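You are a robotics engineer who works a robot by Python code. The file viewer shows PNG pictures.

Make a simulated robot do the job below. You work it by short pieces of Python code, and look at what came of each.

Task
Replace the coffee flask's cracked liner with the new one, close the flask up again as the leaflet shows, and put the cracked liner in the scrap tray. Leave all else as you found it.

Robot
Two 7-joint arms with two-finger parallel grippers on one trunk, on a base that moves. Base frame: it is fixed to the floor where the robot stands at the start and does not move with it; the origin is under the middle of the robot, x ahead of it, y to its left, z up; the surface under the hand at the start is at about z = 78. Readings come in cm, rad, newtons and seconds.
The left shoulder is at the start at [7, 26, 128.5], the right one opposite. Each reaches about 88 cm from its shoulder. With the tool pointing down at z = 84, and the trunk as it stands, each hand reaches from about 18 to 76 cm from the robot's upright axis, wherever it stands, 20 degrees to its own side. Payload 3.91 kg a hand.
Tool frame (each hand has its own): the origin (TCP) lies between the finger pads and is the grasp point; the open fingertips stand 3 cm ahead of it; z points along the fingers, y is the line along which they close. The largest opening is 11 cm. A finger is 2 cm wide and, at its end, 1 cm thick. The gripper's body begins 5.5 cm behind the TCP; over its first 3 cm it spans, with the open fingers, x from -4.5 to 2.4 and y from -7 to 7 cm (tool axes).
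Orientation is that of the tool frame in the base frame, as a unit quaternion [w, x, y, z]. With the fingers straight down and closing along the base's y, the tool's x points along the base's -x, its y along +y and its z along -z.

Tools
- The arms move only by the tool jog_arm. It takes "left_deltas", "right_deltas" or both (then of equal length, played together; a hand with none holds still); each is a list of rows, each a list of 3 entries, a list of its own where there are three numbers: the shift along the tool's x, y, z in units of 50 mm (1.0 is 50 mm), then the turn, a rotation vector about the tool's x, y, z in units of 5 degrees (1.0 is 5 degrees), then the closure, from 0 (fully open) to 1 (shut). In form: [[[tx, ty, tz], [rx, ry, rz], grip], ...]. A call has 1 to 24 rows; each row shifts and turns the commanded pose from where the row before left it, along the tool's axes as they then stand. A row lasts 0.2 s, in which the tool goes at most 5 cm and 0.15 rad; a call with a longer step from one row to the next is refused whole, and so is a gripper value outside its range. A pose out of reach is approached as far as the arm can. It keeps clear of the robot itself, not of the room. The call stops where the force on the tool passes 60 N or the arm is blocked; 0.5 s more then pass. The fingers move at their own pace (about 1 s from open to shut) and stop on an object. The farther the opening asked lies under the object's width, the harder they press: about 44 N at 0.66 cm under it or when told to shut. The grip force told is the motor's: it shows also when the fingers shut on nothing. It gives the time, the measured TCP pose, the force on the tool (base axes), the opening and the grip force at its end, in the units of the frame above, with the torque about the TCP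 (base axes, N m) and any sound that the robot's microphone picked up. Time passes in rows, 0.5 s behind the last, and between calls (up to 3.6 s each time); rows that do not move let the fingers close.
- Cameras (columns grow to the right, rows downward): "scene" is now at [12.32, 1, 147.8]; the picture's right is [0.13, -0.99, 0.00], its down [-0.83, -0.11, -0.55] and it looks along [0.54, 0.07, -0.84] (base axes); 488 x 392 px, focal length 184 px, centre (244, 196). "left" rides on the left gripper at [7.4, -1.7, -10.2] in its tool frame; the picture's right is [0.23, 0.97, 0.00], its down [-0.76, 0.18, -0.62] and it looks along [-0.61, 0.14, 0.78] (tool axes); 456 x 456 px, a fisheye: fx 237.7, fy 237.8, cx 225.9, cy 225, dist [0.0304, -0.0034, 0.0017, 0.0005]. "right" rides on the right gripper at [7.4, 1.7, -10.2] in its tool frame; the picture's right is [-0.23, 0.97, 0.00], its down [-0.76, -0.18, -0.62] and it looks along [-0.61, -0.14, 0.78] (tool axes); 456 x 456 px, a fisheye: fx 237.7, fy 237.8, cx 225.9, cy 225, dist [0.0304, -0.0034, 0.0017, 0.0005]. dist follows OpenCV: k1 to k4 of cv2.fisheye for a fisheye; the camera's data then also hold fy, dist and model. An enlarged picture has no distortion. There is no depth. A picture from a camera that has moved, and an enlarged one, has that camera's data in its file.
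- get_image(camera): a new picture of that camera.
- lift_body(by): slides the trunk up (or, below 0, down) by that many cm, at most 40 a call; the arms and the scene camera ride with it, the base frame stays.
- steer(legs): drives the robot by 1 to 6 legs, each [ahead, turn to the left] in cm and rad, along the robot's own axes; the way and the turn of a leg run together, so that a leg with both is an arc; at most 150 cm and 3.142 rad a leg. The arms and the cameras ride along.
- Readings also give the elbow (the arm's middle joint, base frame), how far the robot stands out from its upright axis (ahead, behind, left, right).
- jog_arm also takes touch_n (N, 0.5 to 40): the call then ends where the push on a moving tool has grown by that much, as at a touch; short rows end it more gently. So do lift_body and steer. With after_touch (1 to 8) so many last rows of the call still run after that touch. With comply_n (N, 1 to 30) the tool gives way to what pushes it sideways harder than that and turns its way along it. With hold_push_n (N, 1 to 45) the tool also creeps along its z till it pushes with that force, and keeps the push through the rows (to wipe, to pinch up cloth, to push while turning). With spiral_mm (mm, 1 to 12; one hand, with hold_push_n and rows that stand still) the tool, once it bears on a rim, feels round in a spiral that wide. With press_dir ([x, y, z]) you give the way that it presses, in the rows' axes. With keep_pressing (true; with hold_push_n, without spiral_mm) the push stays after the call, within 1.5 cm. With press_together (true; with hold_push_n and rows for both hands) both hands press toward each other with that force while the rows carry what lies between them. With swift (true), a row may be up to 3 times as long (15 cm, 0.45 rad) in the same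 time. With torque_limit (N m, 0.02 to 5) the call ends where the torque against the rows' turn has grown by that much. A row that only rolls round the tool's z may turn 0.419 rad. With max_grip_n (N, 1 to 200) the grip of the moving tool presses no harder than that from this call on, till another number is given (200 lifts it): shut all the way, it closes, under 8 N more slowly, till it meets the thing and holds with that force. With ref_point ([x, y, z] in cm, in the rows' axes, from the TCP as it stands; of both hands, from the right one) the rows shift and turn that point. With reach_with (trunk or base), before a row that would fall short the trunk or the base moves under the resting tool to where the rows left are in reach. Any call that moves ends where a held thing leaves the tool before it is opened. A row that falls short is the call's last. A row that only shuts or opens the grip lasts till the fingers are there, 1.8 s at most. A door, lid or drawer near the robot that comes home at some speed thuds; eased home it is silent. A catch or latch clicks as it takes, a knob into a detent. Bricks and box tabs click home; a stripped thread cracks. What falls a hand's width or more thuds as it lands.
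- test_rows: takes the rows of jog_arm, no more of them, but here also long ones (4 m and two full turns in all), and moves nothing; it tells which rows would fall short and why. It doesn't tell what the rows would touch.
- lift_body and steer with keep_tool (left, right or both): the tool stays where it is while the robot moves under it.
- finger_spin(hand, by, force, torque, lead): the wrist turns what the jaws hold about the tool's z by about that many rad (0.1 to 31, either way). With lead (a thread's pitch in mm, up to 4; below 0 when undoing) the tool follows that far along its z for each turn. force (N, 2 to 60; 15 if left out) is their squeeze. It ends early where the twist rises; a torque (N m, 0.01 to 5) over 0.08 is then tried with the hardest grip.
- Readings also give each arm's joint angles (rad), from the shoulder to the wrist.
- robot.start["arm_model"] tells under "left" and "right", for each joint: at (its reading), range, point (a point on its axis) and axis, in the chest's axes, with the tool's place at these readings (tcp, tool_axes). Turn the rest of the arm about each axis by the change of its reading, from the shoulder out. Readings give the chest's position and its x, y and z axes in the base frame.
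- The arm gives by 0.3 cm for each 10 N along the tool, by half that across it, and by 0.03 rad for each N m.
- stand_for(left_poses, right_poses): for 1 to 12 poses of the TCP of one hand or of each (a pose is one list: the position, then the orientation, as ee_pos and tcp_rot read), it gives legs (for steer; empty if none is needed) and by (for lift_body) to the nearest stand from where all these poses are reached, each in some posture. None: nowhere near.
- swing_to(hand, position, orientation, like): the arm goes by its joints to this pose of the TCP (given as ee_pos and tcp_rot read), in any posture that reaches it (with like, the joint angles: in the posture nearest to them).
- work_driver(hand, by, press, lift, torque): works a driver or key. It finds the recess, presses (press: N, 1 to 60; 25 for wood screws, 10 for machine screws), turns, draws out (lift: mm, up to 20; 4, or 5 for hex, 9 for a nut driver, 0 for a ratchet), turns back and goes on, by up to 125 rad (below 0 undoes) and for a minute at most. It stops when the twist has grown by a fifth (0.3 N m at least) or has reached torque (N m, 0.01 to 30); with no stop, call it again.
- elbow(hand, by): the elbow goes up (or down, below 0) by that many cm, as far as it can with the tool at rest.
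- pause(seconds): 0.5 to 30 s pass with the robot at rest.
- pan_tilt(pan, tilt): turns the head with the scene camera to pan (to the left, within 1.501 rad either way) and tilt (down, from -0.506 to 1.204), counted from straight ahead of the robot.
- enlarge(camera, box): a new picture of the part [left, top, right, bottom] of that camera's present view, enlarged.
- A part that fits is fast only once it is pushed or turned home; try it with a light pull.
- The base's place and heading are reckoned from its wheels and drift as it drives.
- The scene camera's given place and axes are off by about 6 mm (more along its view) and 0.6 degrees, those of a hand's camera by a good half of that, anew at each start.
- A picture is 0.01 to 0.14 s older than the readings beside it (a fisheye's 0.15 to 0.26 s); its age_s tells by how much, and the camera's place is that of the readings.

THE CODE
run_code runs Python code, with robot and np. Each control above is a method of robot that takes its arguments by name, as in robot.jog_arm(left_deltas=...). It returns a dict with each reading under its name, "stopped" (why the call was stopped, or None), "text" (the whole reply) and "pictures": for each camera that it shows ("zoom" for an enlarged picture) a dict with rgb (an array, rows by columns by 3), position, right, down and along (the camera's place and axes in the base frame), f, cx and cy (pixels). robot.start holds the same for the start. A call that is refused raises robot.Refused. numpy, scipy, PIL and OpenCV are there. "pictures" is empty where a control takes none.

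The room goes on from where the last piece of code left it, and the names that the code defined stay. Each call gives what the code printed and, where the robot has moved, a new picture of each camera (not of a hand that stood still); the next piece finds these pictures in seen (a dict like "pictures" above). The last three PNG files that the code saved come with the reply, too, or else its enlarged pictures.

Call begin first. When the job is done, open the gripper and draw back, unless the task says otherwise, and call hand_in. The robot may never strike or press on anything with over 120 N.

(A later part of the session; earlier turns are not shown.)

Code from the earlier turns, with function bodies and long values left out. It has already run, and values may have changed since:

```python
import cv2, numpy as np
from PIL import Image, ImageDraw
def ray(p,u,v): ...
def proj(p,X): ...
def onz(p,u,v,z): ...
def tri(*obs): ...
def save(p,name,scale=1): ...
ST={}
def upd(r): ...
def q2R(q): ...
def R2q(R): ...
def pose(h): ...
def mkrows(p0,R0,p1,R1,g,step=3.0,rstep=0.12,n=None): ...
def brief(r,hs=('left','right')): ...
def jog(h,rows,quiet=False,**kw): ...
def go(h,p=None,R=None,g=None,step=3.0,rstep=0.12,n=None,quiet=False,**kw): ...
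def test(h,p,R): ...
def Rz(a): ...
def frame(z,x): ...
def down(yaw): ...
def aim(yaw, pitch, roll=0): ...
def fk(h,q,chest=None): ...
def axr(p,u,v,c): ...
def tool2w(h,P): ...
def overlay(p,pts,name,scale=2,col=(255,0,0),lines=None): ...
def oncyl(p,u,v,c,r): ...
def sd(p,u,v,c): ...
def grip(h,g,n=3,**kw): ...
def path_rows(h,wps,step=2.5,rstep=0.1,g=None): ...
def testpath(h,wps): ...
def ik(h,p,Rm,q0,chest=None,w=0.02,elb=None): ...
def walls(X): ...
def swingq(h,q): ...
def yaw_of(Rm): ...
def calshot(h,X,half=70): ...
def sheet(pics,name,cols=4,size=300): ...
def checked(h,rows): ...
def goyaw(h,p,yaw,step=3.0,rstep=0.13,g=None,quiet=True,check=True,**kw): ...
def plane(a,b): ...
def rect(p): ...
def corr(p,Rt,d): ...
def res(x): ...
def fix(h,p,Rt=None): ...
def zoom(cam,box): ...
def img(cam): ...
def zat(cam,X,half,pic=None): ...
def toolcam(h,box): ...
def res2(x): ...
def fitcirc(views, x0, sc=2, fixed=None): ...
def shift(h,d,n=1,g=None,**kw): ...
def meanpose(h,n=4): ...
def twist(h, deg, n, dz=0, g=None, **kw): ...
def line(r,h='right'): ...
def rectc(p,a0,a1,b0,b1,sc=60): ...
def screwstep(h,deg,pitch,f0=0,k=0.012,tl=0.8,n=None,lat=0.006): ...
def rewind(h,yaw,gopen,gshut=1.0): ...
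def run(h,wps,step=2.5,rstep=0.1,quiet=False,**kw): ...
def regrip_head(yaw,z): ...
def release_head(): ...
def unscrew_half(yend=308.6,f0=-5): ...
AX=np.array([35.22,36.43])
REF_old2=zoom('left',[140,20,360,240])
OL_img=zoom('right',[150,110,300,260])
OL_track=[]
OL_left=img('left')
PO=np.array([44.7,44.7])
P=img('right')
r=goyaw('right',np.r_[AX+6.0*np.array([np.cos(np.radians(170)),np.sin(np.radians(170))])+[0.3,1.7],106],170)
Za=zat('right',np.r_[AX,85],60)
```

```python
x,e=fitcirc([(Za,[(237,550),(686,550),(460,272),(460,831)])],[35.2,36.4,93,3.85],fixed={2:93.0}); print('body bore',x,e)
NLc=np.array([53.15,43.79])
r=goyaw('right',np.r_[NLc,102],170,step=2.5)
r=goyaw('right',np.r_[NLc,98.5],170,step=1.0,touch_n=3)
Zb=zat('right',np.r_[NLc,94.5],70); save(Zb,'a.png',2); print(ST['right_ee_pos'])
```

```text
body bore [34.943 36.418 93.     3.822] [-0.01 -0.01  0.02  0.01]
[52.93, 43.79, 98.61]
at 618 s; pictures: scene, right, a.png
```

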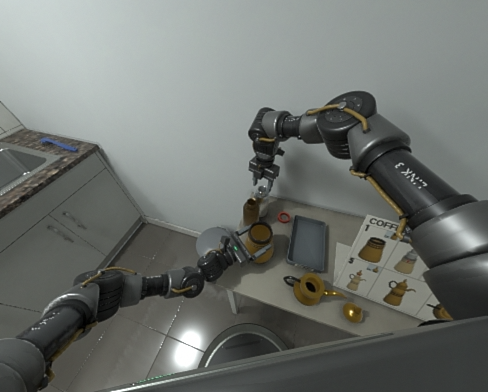

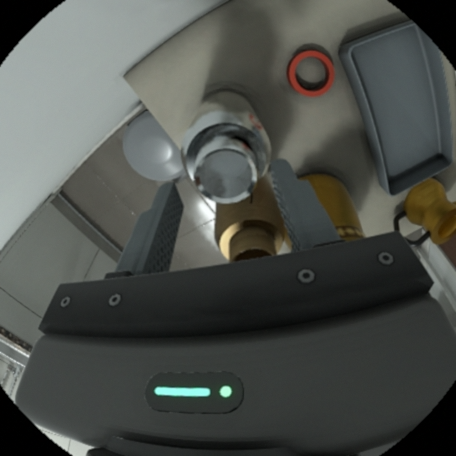

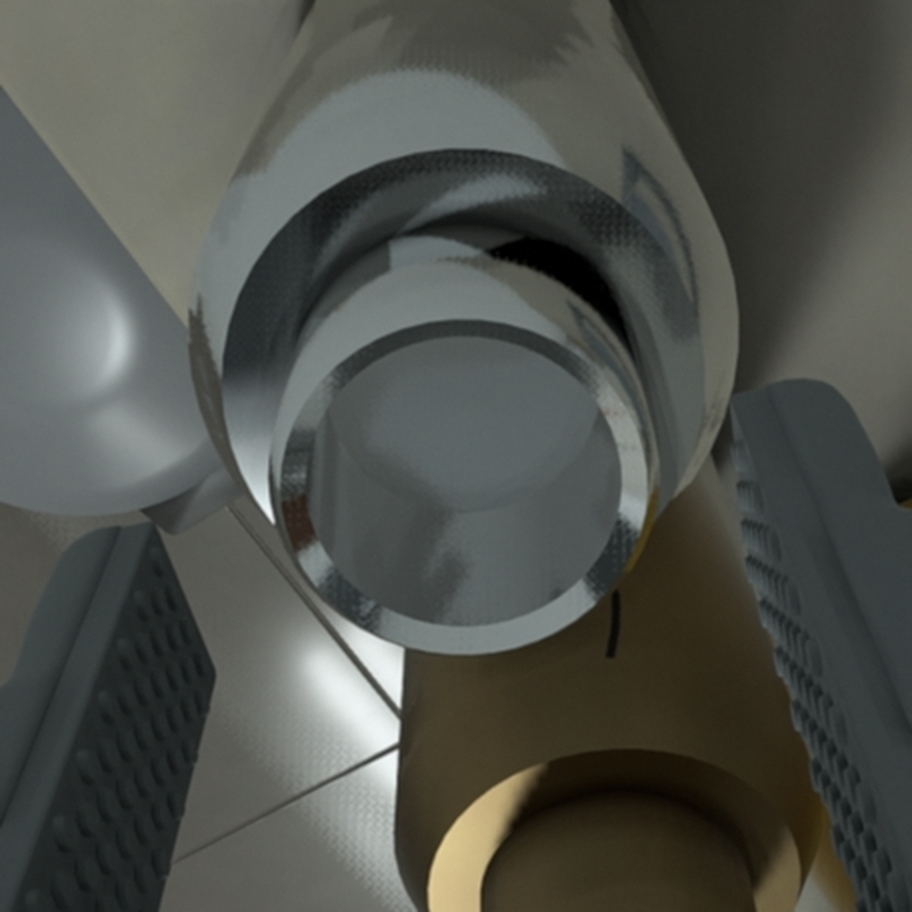

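```python
x,e=fitcirc([(Zb,[(307,480),(622,480),(465,335),(465,625)])],[53.1,43.8,94.7,1.7],fixed={2:94.73}); p,Rm=pose('right'); print(x,e,Rm.T@(x[:3]-p))
d=x[:3]-p; d[2]=95.85-p[2]
r=shift('right',d,6,touch_n=3,quiet=True); line(r)
Zb=zoom('right',[150,110,300,260]); save(Zb,'a.png',2); save(OL_img,'b.png',2)
```

```text
[53.218 43.663 94.73   1.69 ] [-0. -0.  0.  0.] [0.297 0.06  3.881]
yaw 169.9 p [53.23, 43.74, 95.71] F [0.5, 0.6, -0.3] T [0.02, 0.03, 0.05] op 5.71 gf 0.1| other F [-0.2, 0.0, -0.7] Tz 0.05 []
at 619 s; pictures: scene, right, a.png, b.png
```

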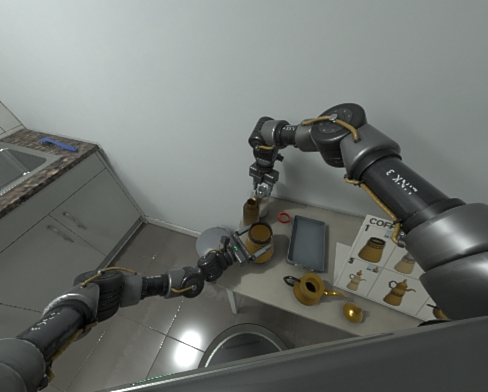

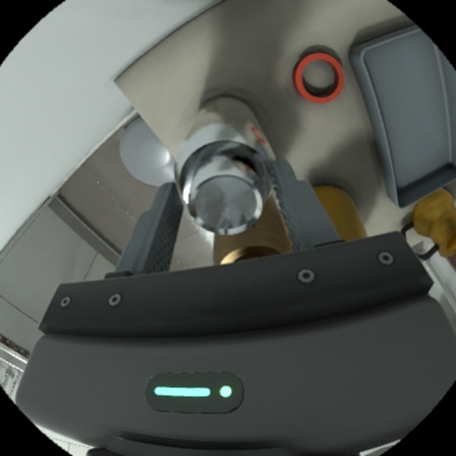

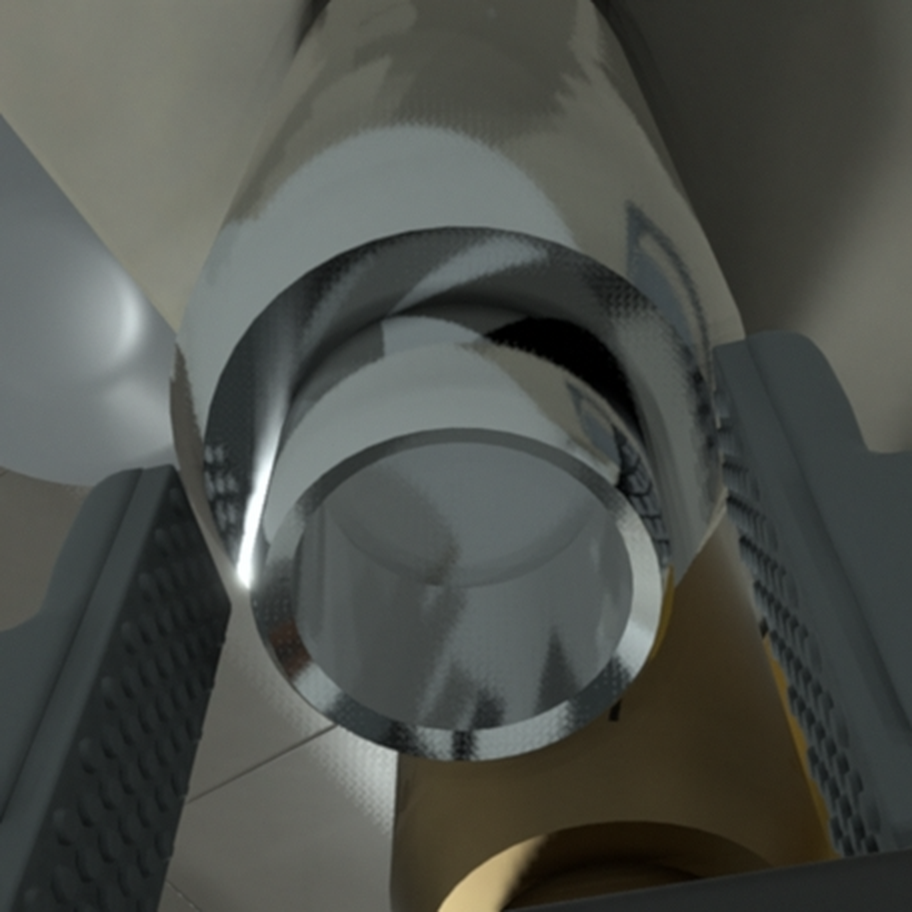

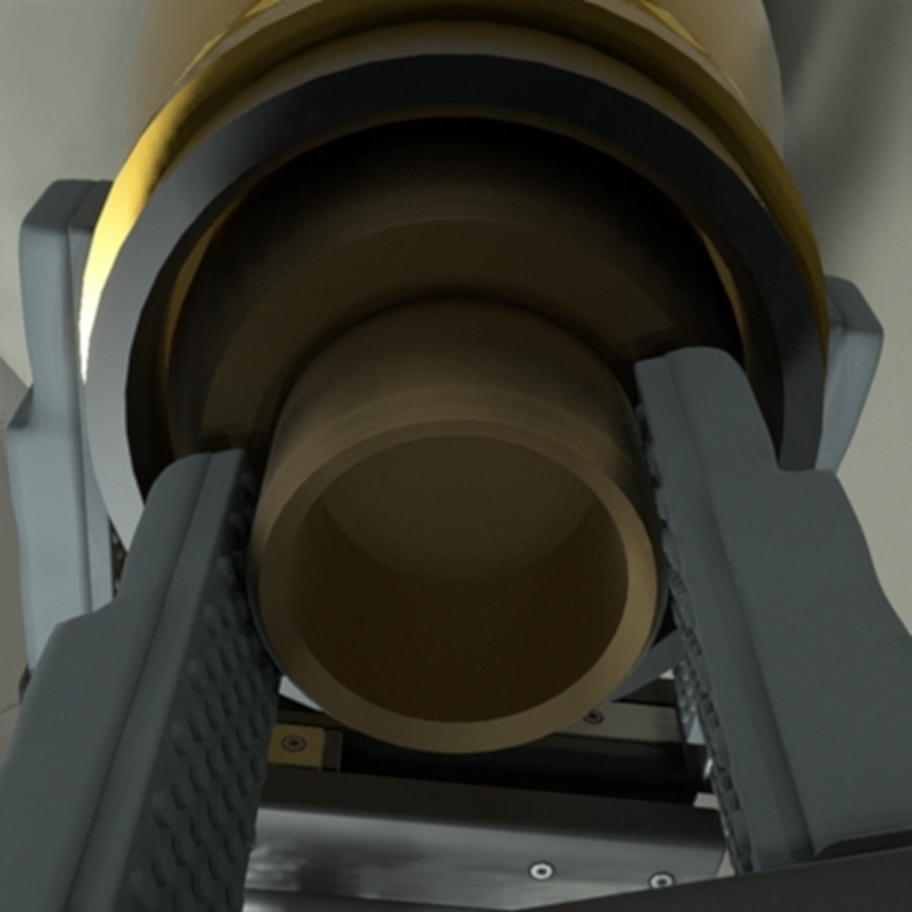

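```python
r=shift('right',[0,0,0.08],1,quiet=True)
r=grip('right',1.0,6,max_grip_n=22,quiet=True); line(r)
NL_p0=pose('right')
r=shift('right',[0,0,1.5],6,touch_n=7,quiet=True); line(r)
r=run('right',[([53.3,43.7,113.5],down(170))],step=1.2,touch_n=4)
save(zoom('right',[150,110,300,260]),'a.png',2)
save(zat('left',[53,44,100],70),'b.png',2)
```

```text
yaw 169.9 p [53.31, 43.7, 95.79] F [-1.2, 0.0, 0.0] T [0.02, 0.07, 0.0] op 4.14 gf 21.2| other F [-0.9, 1.3, -0.4] Tz -0.03 []
yaw 169.9 p [53.17, 43.83, 97.33] F [-0.1, -0.6, -2.3] T [0.01, -0.01, 0.03] op 4.14 gf 21.8| other F [0.4, 1.0, 0.9] Tz 0.02 []
right p [53.28, 43.48, 113.43] q [-0.002, 0.996, -0.089, 0.0] F [0.1, -0.1, -2.6] T [-0.02, 0.01, -0.01] open 4.14 gf 21.3 elb [41.58, 21.63, 142.89] j [1.899, 0.098, -2.138, 0.993, -1.292, 0.562, 0.11]
  > right joints allow a turn about the tool's z of: [2.967, -3.316]
at 630 s; pictures: scene, right, a.png, b.png
```

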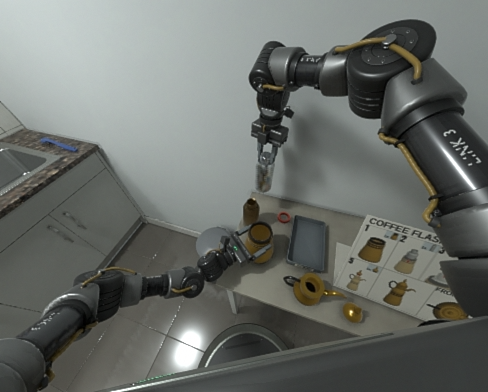

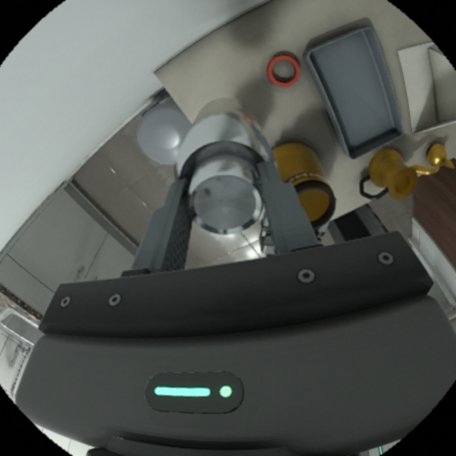

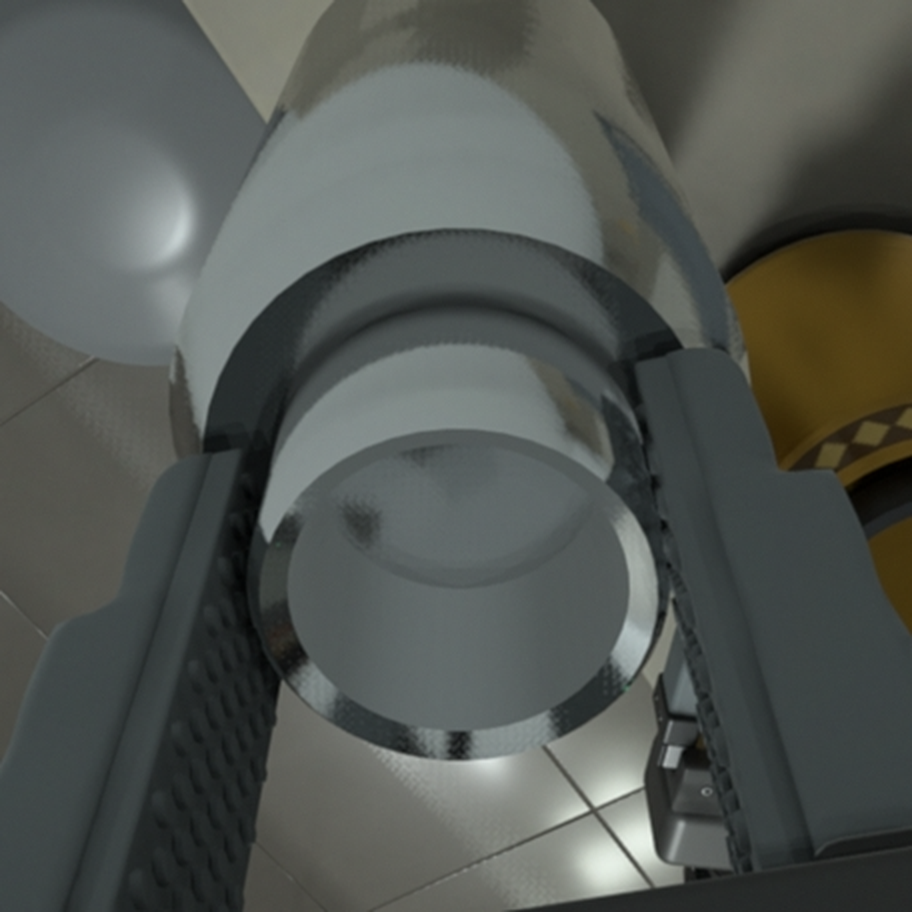

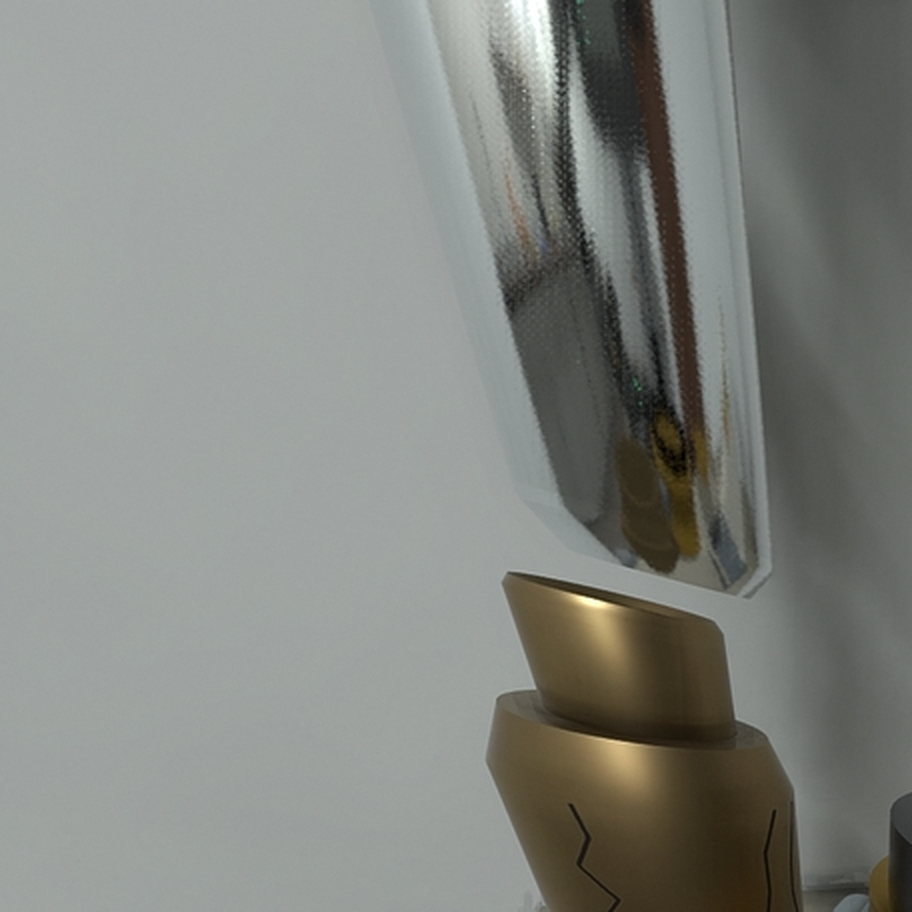

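```python
tgt=np.mean([p for p,_ in OL_track],0); print(tgt)
r=run('right',[([51,37,114.2],down(170)),([35.28,36.39,113.5],down(170))],step=1.5,touch_n=4)
A=img('left')
im=np.hstack([np.asarray(OL_left['rgb'])[0:240,120:400],np.asarray(A['rgb'])[0:240,120:400]]).astype(np.uint8)
Image.fromarray(im).resize((1680,720),Image.LANCZOS).save('a.png')
save(zat('scene',np.r_[AX,97],35),'b.png',2)
```

```text
[ 35.32   36.38  107.588]
right p [35.3, 36.4, 113.51] q [0.002, 0.996, -0.088, 0.001] F [-0.2, 0.4, -1.8] T [-0.01, -0.02, -0.01] open 4.14 gf 21.3 elb [43.52, 15.34, 147.22] j [2.023, 0.276, -1.934, 1.967, -1.194, 0.311, 0.899]
  > right joints allow a turn about the tool's z of: [2.094, -4.014]
at 640 s; pictures: scene, right, left, a.png, b.png
```

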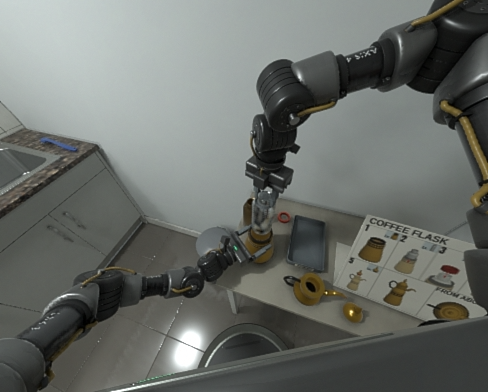

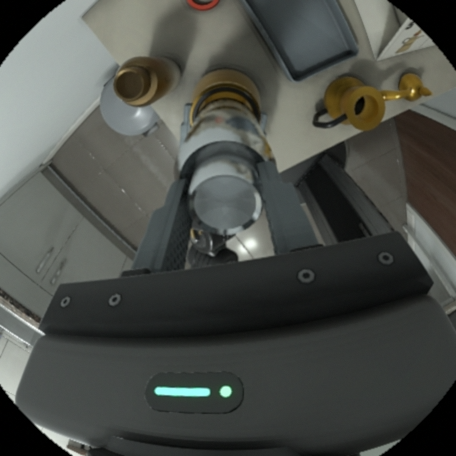

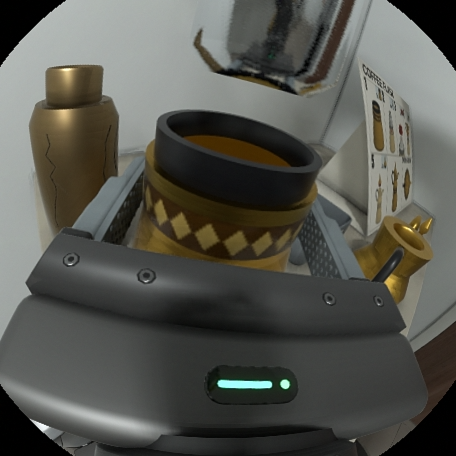

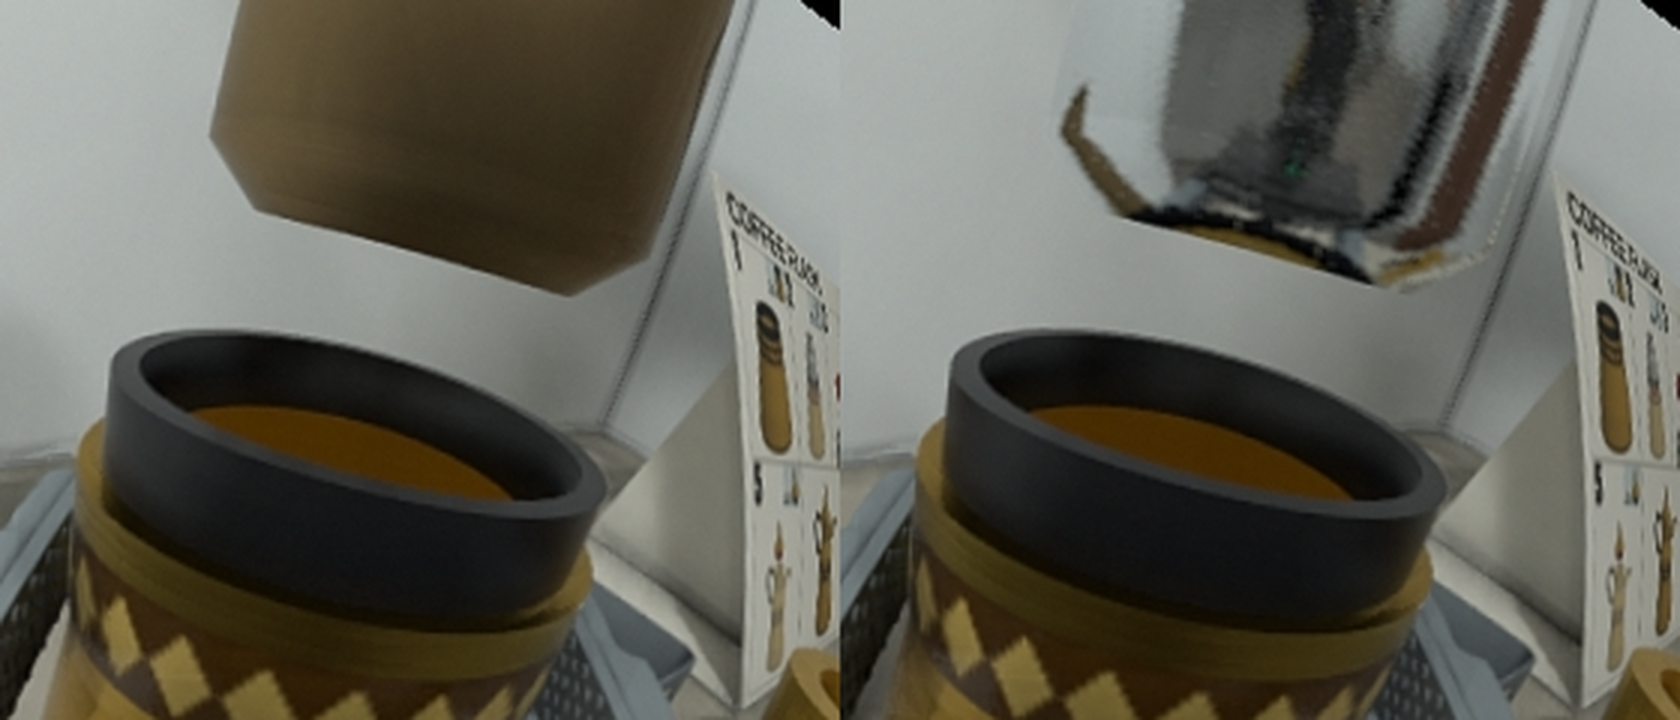

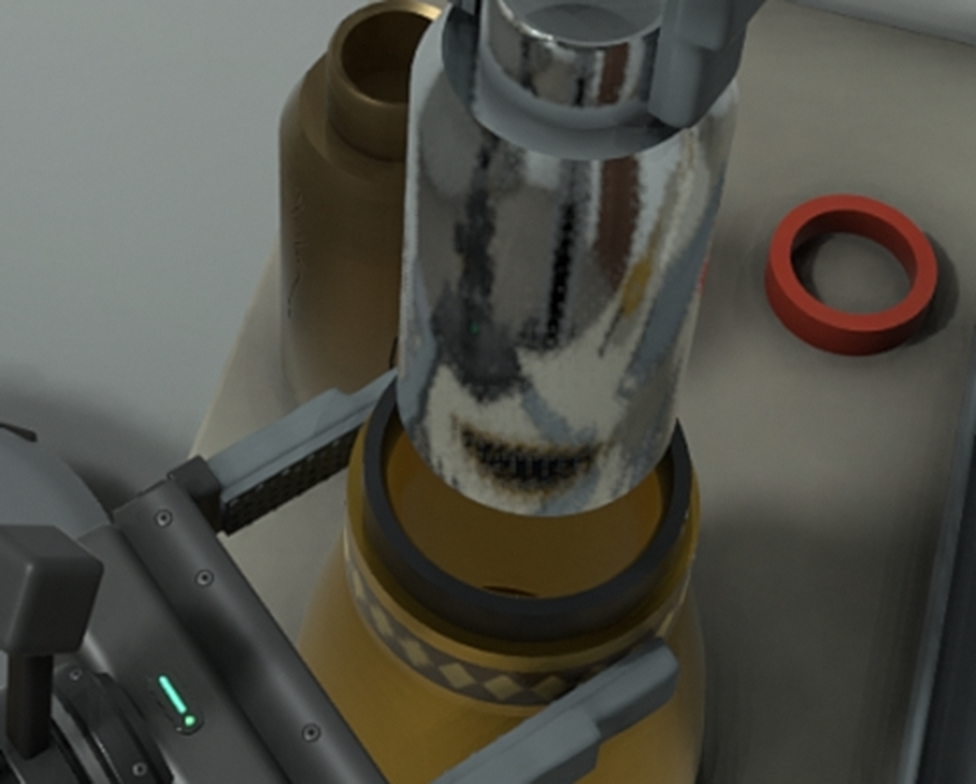

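```python
r=shift('right',[-0.06,0.13,-2.0],4,touch_n=3,quiet=True); line(r)
r=shift('right',[0,0,-2.5],12,touch_n=3,quiet=True); line(r)
save(img('left'),'a.png',2)
for i in range(3):
    if r['stopped']: break
    r=shift('right',[0,0,-3.6],12,touch_n=3,quiet=True); line(r)
save(img('left'),'b.png',2)
```

```text
yaw 169.9 p [35.1, 36.43, 111.57] F [-0.3, 0.5, -1.8] T [0.03, 0.0, -0.03] op 4.14 gf 21.3| other F [-0.3, 1.1, 0.1] Tz -0.06 []
yaw 169.9 p [35.36, 36.49, 109.08] F [0.0, 0.1, -1.4] T [0.03, 0.01, 0.01] op 4.14 gf 21.3| other F [0.1, 0.6, 1.0] Tz -0.01 []
yaw 169.9 p [35.29, 36.61, 105.58] F [-0.2, 0.1, -1.5] T [-0.02, 0.0, -0.01] op 4.14 gf 21.1| other F [-0.4, -0.1, 0.4] Tz 0.11 []
yaw 169.9 p [35.18, 36.5, 101.87] F [0.0, -0.5, -2.2] T [-0.05, -0.06, 0.01] op 4.14 gf 21.4| other F [-0.5, 1.0, 0.6] Tz 0.04 []
yaw 169.9 p [35.26, 36.6, 98.2] F [-0.2, 1.0, -2.3] T [0.02, 0.01, 0.02] op 4.14 gf 21.0| other F [0.4, 1.2, 0.3] Tz 0.11 []
at 652 s; pictures: scene, right, a.png, b.png
```

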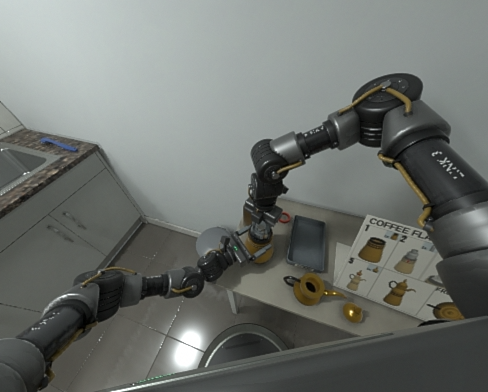

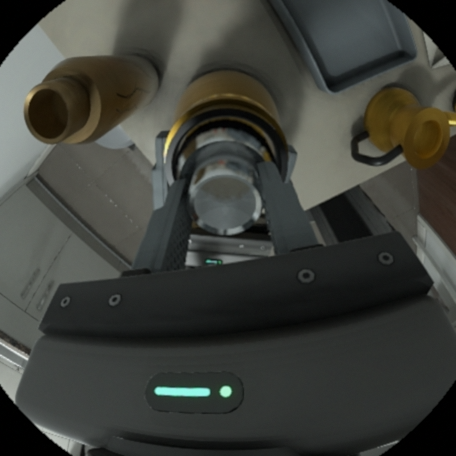

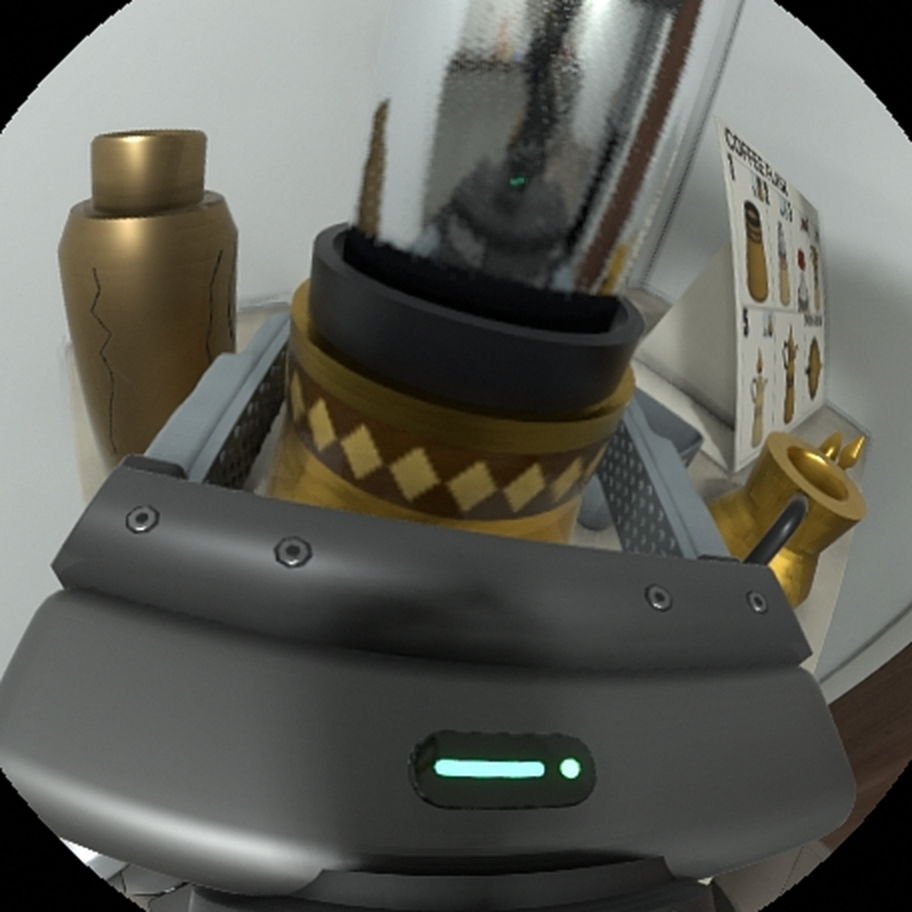

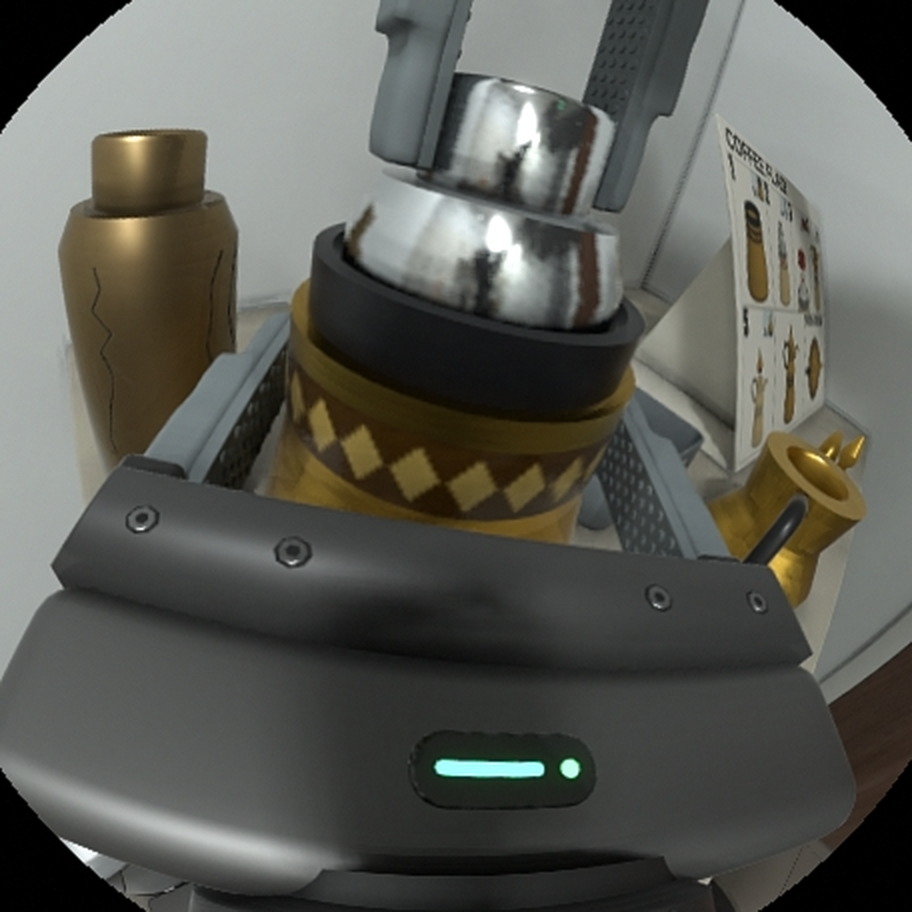

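```python
p,Rm=pose('right')
dirb=np.array([np.cos(np.radians(150)),np.sin(np.radians(150)),0])
axis=np.cross([0,0,-1],dirb); rv=Rm.T@axis*0.2/17.8
d=np.array([0.04,-0.13,0])
r=jog('right',[[(Rm.T@d/5/2).tolist(),(np.degrees(rv)/5/2).tolist(),1.0]]*2,quiet=True); line(r)
r=shift('right',[0,0,-1.6],20,touch_n=3.5,quiet=True); line(r)
r=shift('right',[0,0,-0.08],1,quiet=True); line(r)
A=zoom('left',[140,20,360,240])
Image.fromarray(np.hstack([np.asarray(REF_old2['rgb']),np.asarray(A['rgb'])]).astype(np.uint8)).resize((1824,912),Image.LANCZOS).save('a.png')
```

```text
yaw 169.9 p [35.35, 36.45, 98.29] F [0.5, 0.4, -1.9] T [-0.05, -0.1, -0.01] op 4.14 gf 20.5| other F [-0.7, 1.3, 0.4] Tz -0.03 []
STOPPED: stopped in row 20 (right hand): the force on the tool changed by as much as was asked; the commanded pose now lies on the row's line, as far along as the tool got
right p [35.31, 36.33, 97.01] q [0.0, 0.996, -0.087, -0.005] F [0.6, 0.3, -1.1] T [-0.01, -0.04, -0.02] open 4.14 gf 21.6 elb [45.42, 18.35, 135.12] j [1.689, 0.232, -2.086, 1.85, -1.063, -0.012, 0.812]
  > right joints allow a turn about the tool's z of: [2.269, -3.84]
  > stopped in row 20 (right hand): the force on the tool changed by as much as was asked; the commanded pose now lies on the row's line, as far along as the tool got
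yaw 169.9 p [35.31, 36.33, 97.01] F [0.6, 0.3, -1.1] T [-0.01, -0.04, -0.02] op 4.14 gf 21.6| other F [-0.2, -0.3, 1.0] Tz 0.01 ["stopped in row 20 (right hand): the force on the tool changed by as much as was asked; the commanded pose now lies on the row's line, as far along as the tool got"]
yaw 169.9 p [35.3, 36.35, 97.0] F [0.0, -0.6, 1.1] T [-0.06, -0.05, -0.04] op 4.14 gf 20.7| other F [1.0, 1.4, -0.2] Tz -0.04 []
at 658 s; pictures: scene, right, a.png
```

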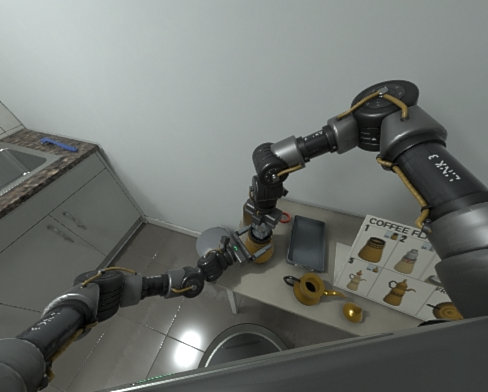

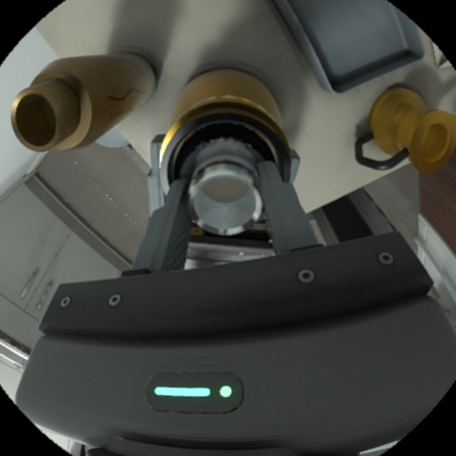

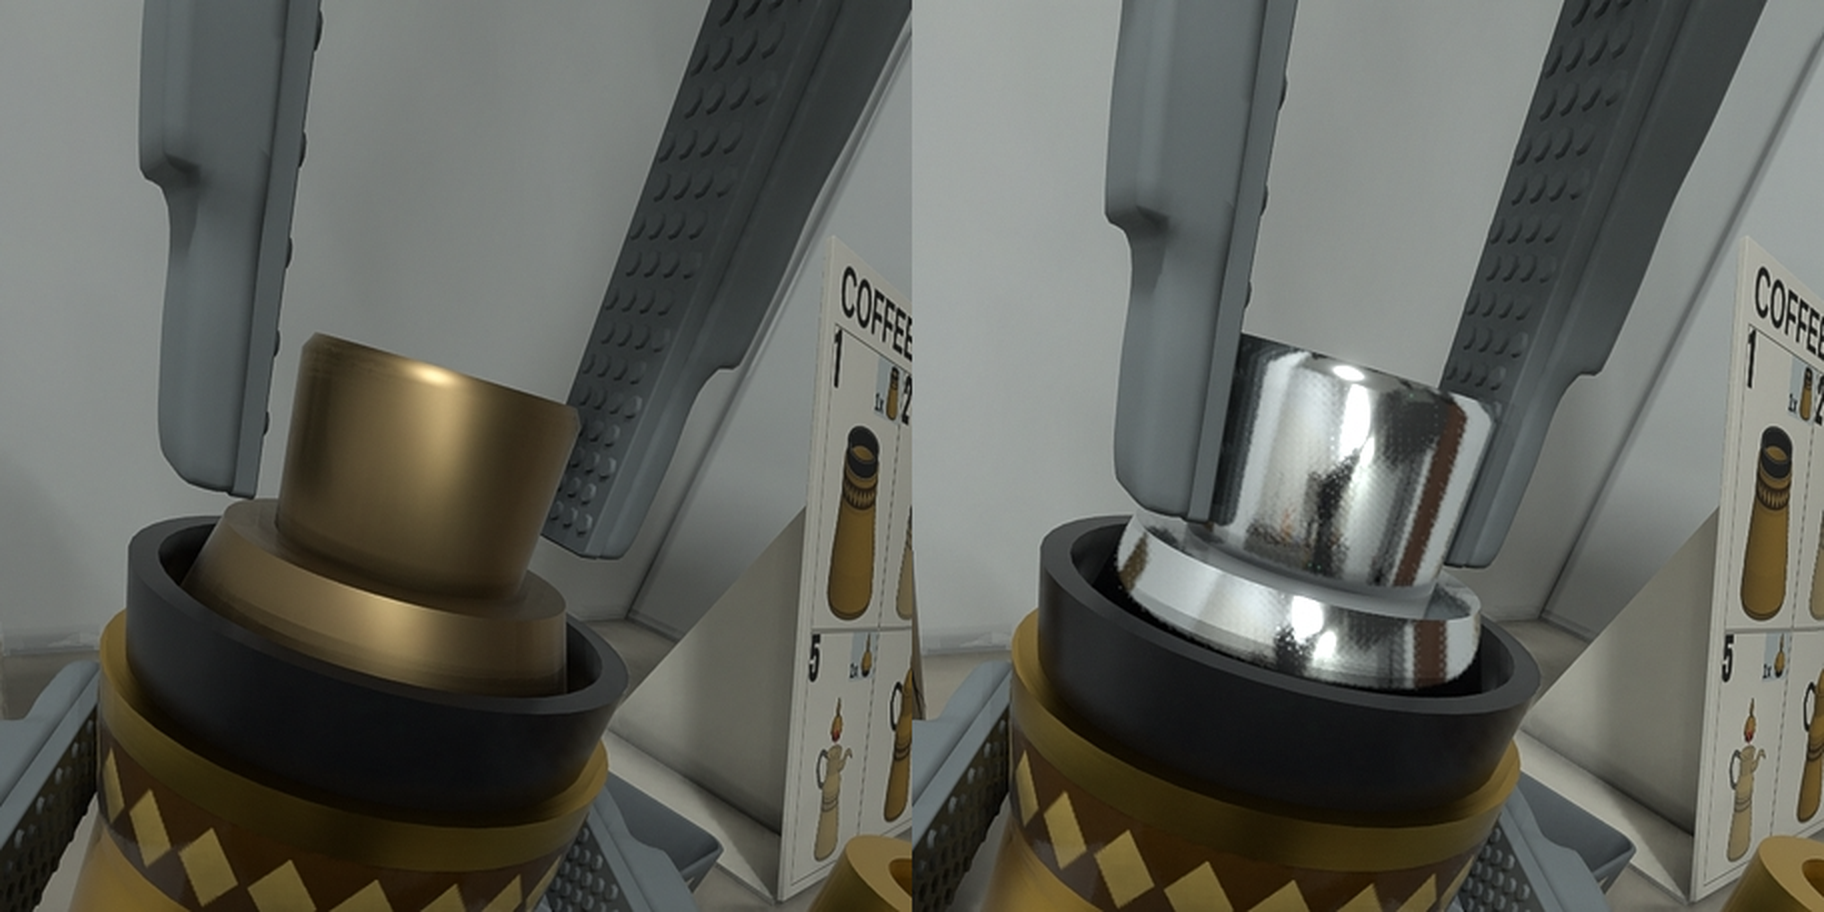

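```python
r=grip('right',0.58,3,quiet=True); line(r)
r=grip('right',0.48,3,quiet=True)
r=shift('right',[0,0,6],8,touch_n=3,quiet=True); line(r)
r=goyaw('right',np.r_[AX,103],97,g=0.38)
A=zoom('left',[140,20,360,240])
Image.fromarray(np.hstack([np.asarray(REF_old2['rgb']),np.asarray(A['rgb'])]).astype(np.uint8)).resize((1824,912),Image.LANCZOS).save('a.png')
ZN=zoom('right',[150,90,300,240]); ZN_pose=pose('right'); save(ZN,'b.png',2)
```

```text
yaw 169.9 p [35.36, 36.4, 96.87] F [-0.7, 0.7, -0.1] T [0.0, 0.02, 0.0] op 4.6 gf 0.1| other F [-0.9, 1.5, 0.4] Tz 0.1 []
yaw 169.9 p [35.11, 36.45, 102.82] F [-0.2, -0.8, -0.9] T [-0.03, 0.02, 0.01] op 5.75 gf 0.1| other F [-0.3, 2.0, 1.1] Tz 0.01 []
at 666 s; pictures: scene, right, left, a.png, b.png
```

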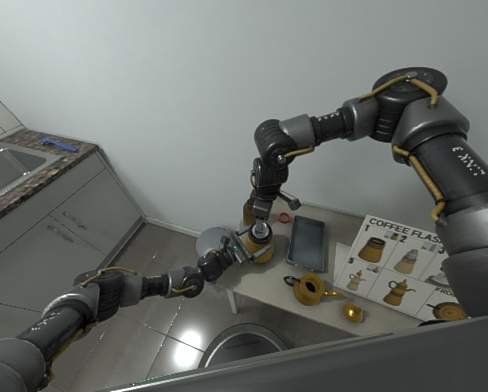

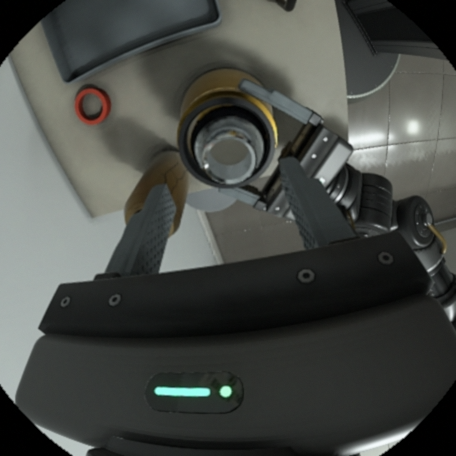

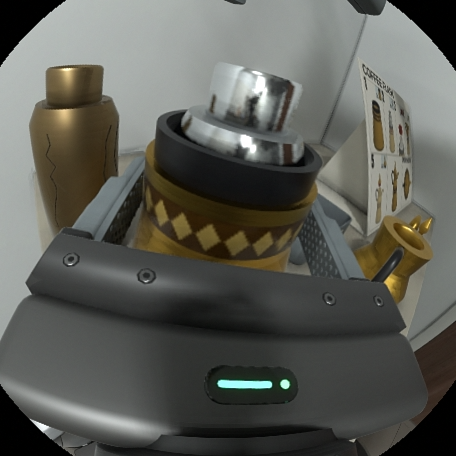

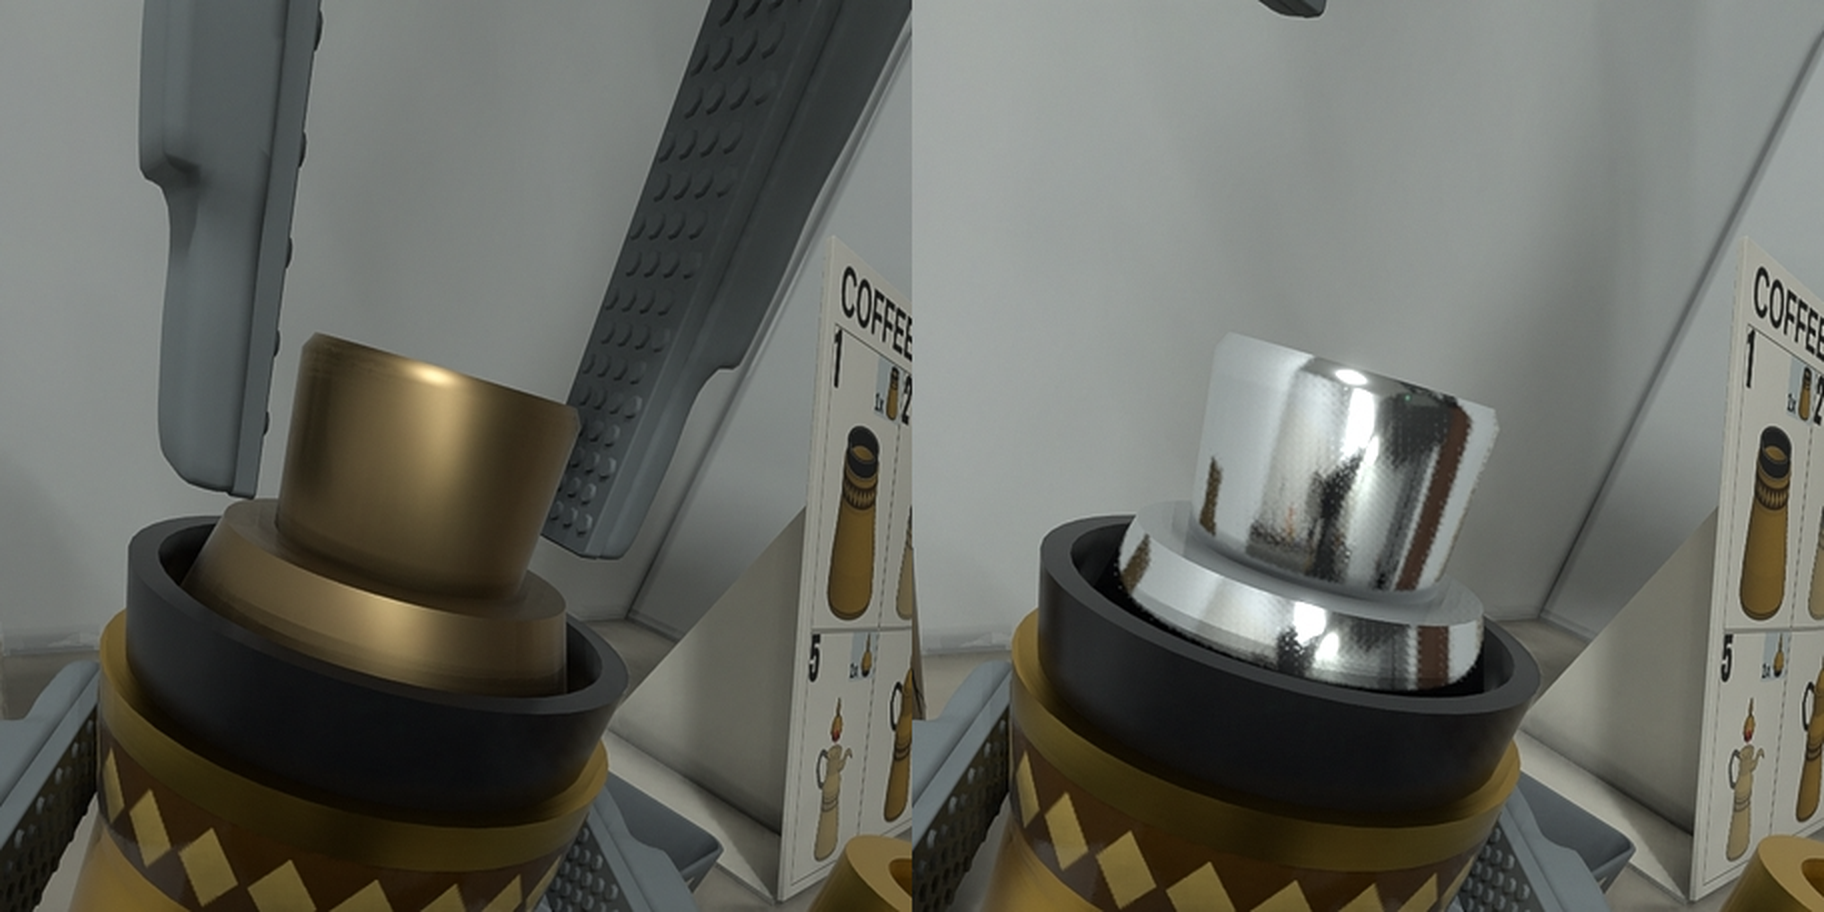

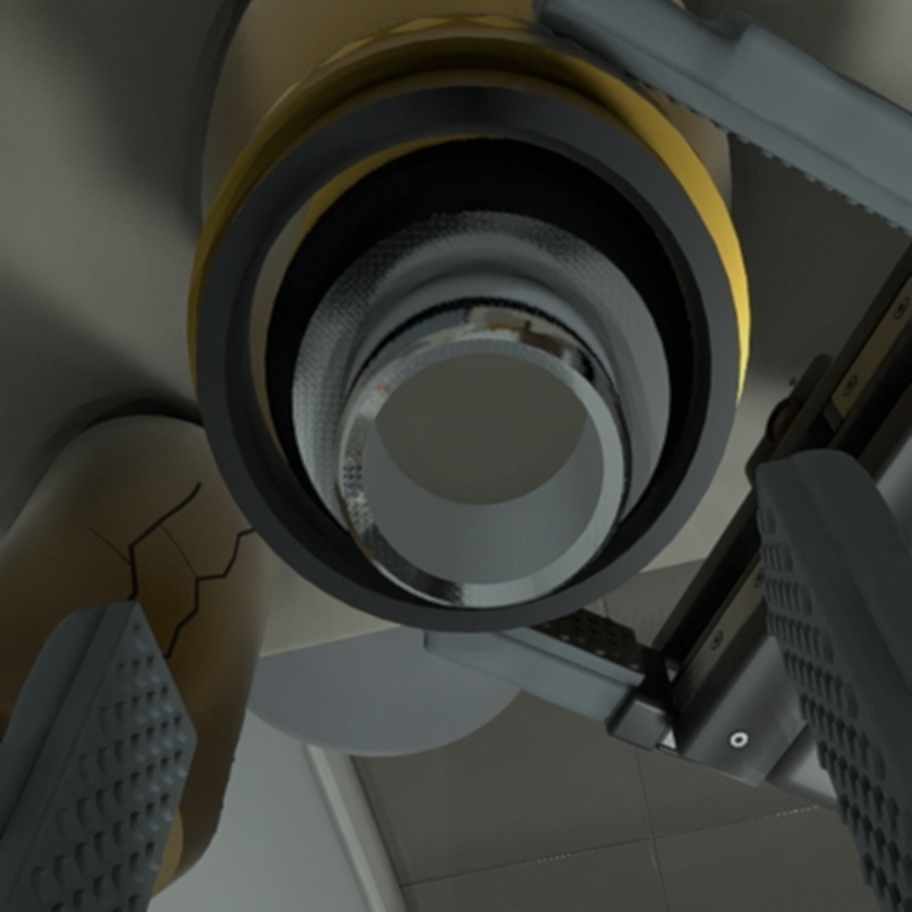

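```python
a,e=fitcirc([(ZN,[(361,470),(604,468),(483,356),(480,584)])],[35.2,36.4,96,1.7],fixed={2:95.98}); print('mouth',a,e)
b,e=fitcirc([(ZN,[(195,360),(740,360),(468,86),(470,632)])],[35.2,36.4,93,4.3],fixed={2:93.0}); print('neck outer',b,e)
c,e=fitcirc([(ZN,[(292,400),(671,398),(480,209)])],[35.2,36.4,93.7,2.9],fixed={2:93.72}); print('shoulder',c,e)
print(a[:2]-b[:2],c[:2]-b[:2],ZN_pose[0])
```

```text
mouth [35.18  36.587 95.98   1.691] [ 0.01  0.01 -0.02 -0.01]
neck outer [35.369 36.507 93.     4.286] [ 0.  0. -0. -0.]
shoulder [35.161 36.549 93.72   2.913] [ 0.  0. -0.]
[-0.189  0.08 ] [-0.208  0.042] [ 35.55  36.34 103.14]
at 666 s; pictures: none, as the robot has not moved
```

```python
p,_=pose('right')
r=shift('right',np.r_[a[:2]-p[:2],0],1,g=0.48,quiet=True)
r=shift('right',[0,0,97.1-p[2]],10,touch_n=3,quiet=True); line(r)
save(zoom('right',[150,110,300,260]),'a.png',2)
r=grip('right',1.0,6,max_grip_n=22,quiet=True); line(r)
r=shift('right',[0,0,0.3],3,touch_n=7,quiet=True); line(r)
r=shift('right',[0.2,-0.06,0],2,quiet=True); line(r)
r=shift('right',[0,0,-0.8],12,touch_n=3.5,quiet=True); line(r)
r=shift('right',[0,0,-0.05],1,quiet=True); line(r)
r=grip('right',0.58,3,quiet=True)
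r=grip('right',0.38,3,quiet=True)
r=shift('right',[0,0,6],8,touch_n=3,quiet=True); line(r)
ZN=zoom('right',[150,90,300,240]); ZN_pose=pose('right'); save(ZN,'b.png',2)
```

```text
yaw 96.9 p [34.94, 36.6, 97.05] F [-0.9, 0.7, 0.4] T [-0.04, -0.04, 0.02] op 5.74 gf 0.1| other F [0.0, -0.1, 1.2] Tz -0.09 []
yaw 96.9 p [35.07, 36.59, 97.16] F [0.6, -1.0, 2.1] T [-0.01, -0.05, 0.0] op 4.1 gf 22.5| other F [-1.1, -0.3, -0.1] Tz 0.12 []
yaw 96.9 p [35.03, 36.67, 97.27] F [0.0, 0.1, -1.8] T [-0.01, 0.02, -0.02] op 4.1 gf 22.8| other F [0.2, -1.0, 0.8] Tz 0.05 []
yaw 96.9 p [35.3, 36.65, 97.22] F [-0.1, -0.1, -1.5] T [0.01, 0.01, 0.03] op 4.1 gf 22.8| other F [-0.2, 1.2, -0.1] Tz 0.0 []
STOPPED: stopped in row 6 (right hand): the force on the tool changed by as much as was asked; the commanded pose now lies on the row's line, as far along as the tool got
right p [35.17, 36.52, 97.09] q [-0.001, 0.748, -0.663, -0.003] F [0.2, -0.7, 1.2] T [-0.01, 0.02, 0.01] open 4.1 gf 22.2 elb [45.93, 17.51, 132.94] j [1.627, 0.255, -1.983, 1.84, -1.166, -0.051, 2.065]
  > right joints allow a turn about the tool's z of: [0.873, -5.236]
  > stopped in row 6 (right hand): the force on the tool changed by as much as was asked; the commanded pose now lies on the row's line, as far along as the tool got
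yaw 96.9 p [35.17, 36.52, 97.09] F [0.2, -0.7, 1.2] T [-0.01, 0.02, 0.01] op 4.1 gf 22.2| other F [0.5, 0.5, -0.6] Tz -0.01 ["stopped in row 6 (right hand): the force on the tool changed by as much as was asked; the commanded pose now lies on the row's line, as far along as the tool got"]
yaw 96.9 p [35.17, 36.53, 97.08] F [-0.8, 0.0, -0.1] T [0.02, 0.04, 0.0] op 4.1 gf 22.4| other F [-0.1, 0.9, -0.4] Tz -0.12 []
yaw 96.9 p [35.17, 36.6, 103.1] F [-0.1, 0.4, 0.1] T [0.01, -0.01, -0.01] op 6.83 gf 0.1| other F [-1.0, 0.7, -0.4] Tz 0.08 []
at 681 s; pictures: scene, left, a.png, b.png
```

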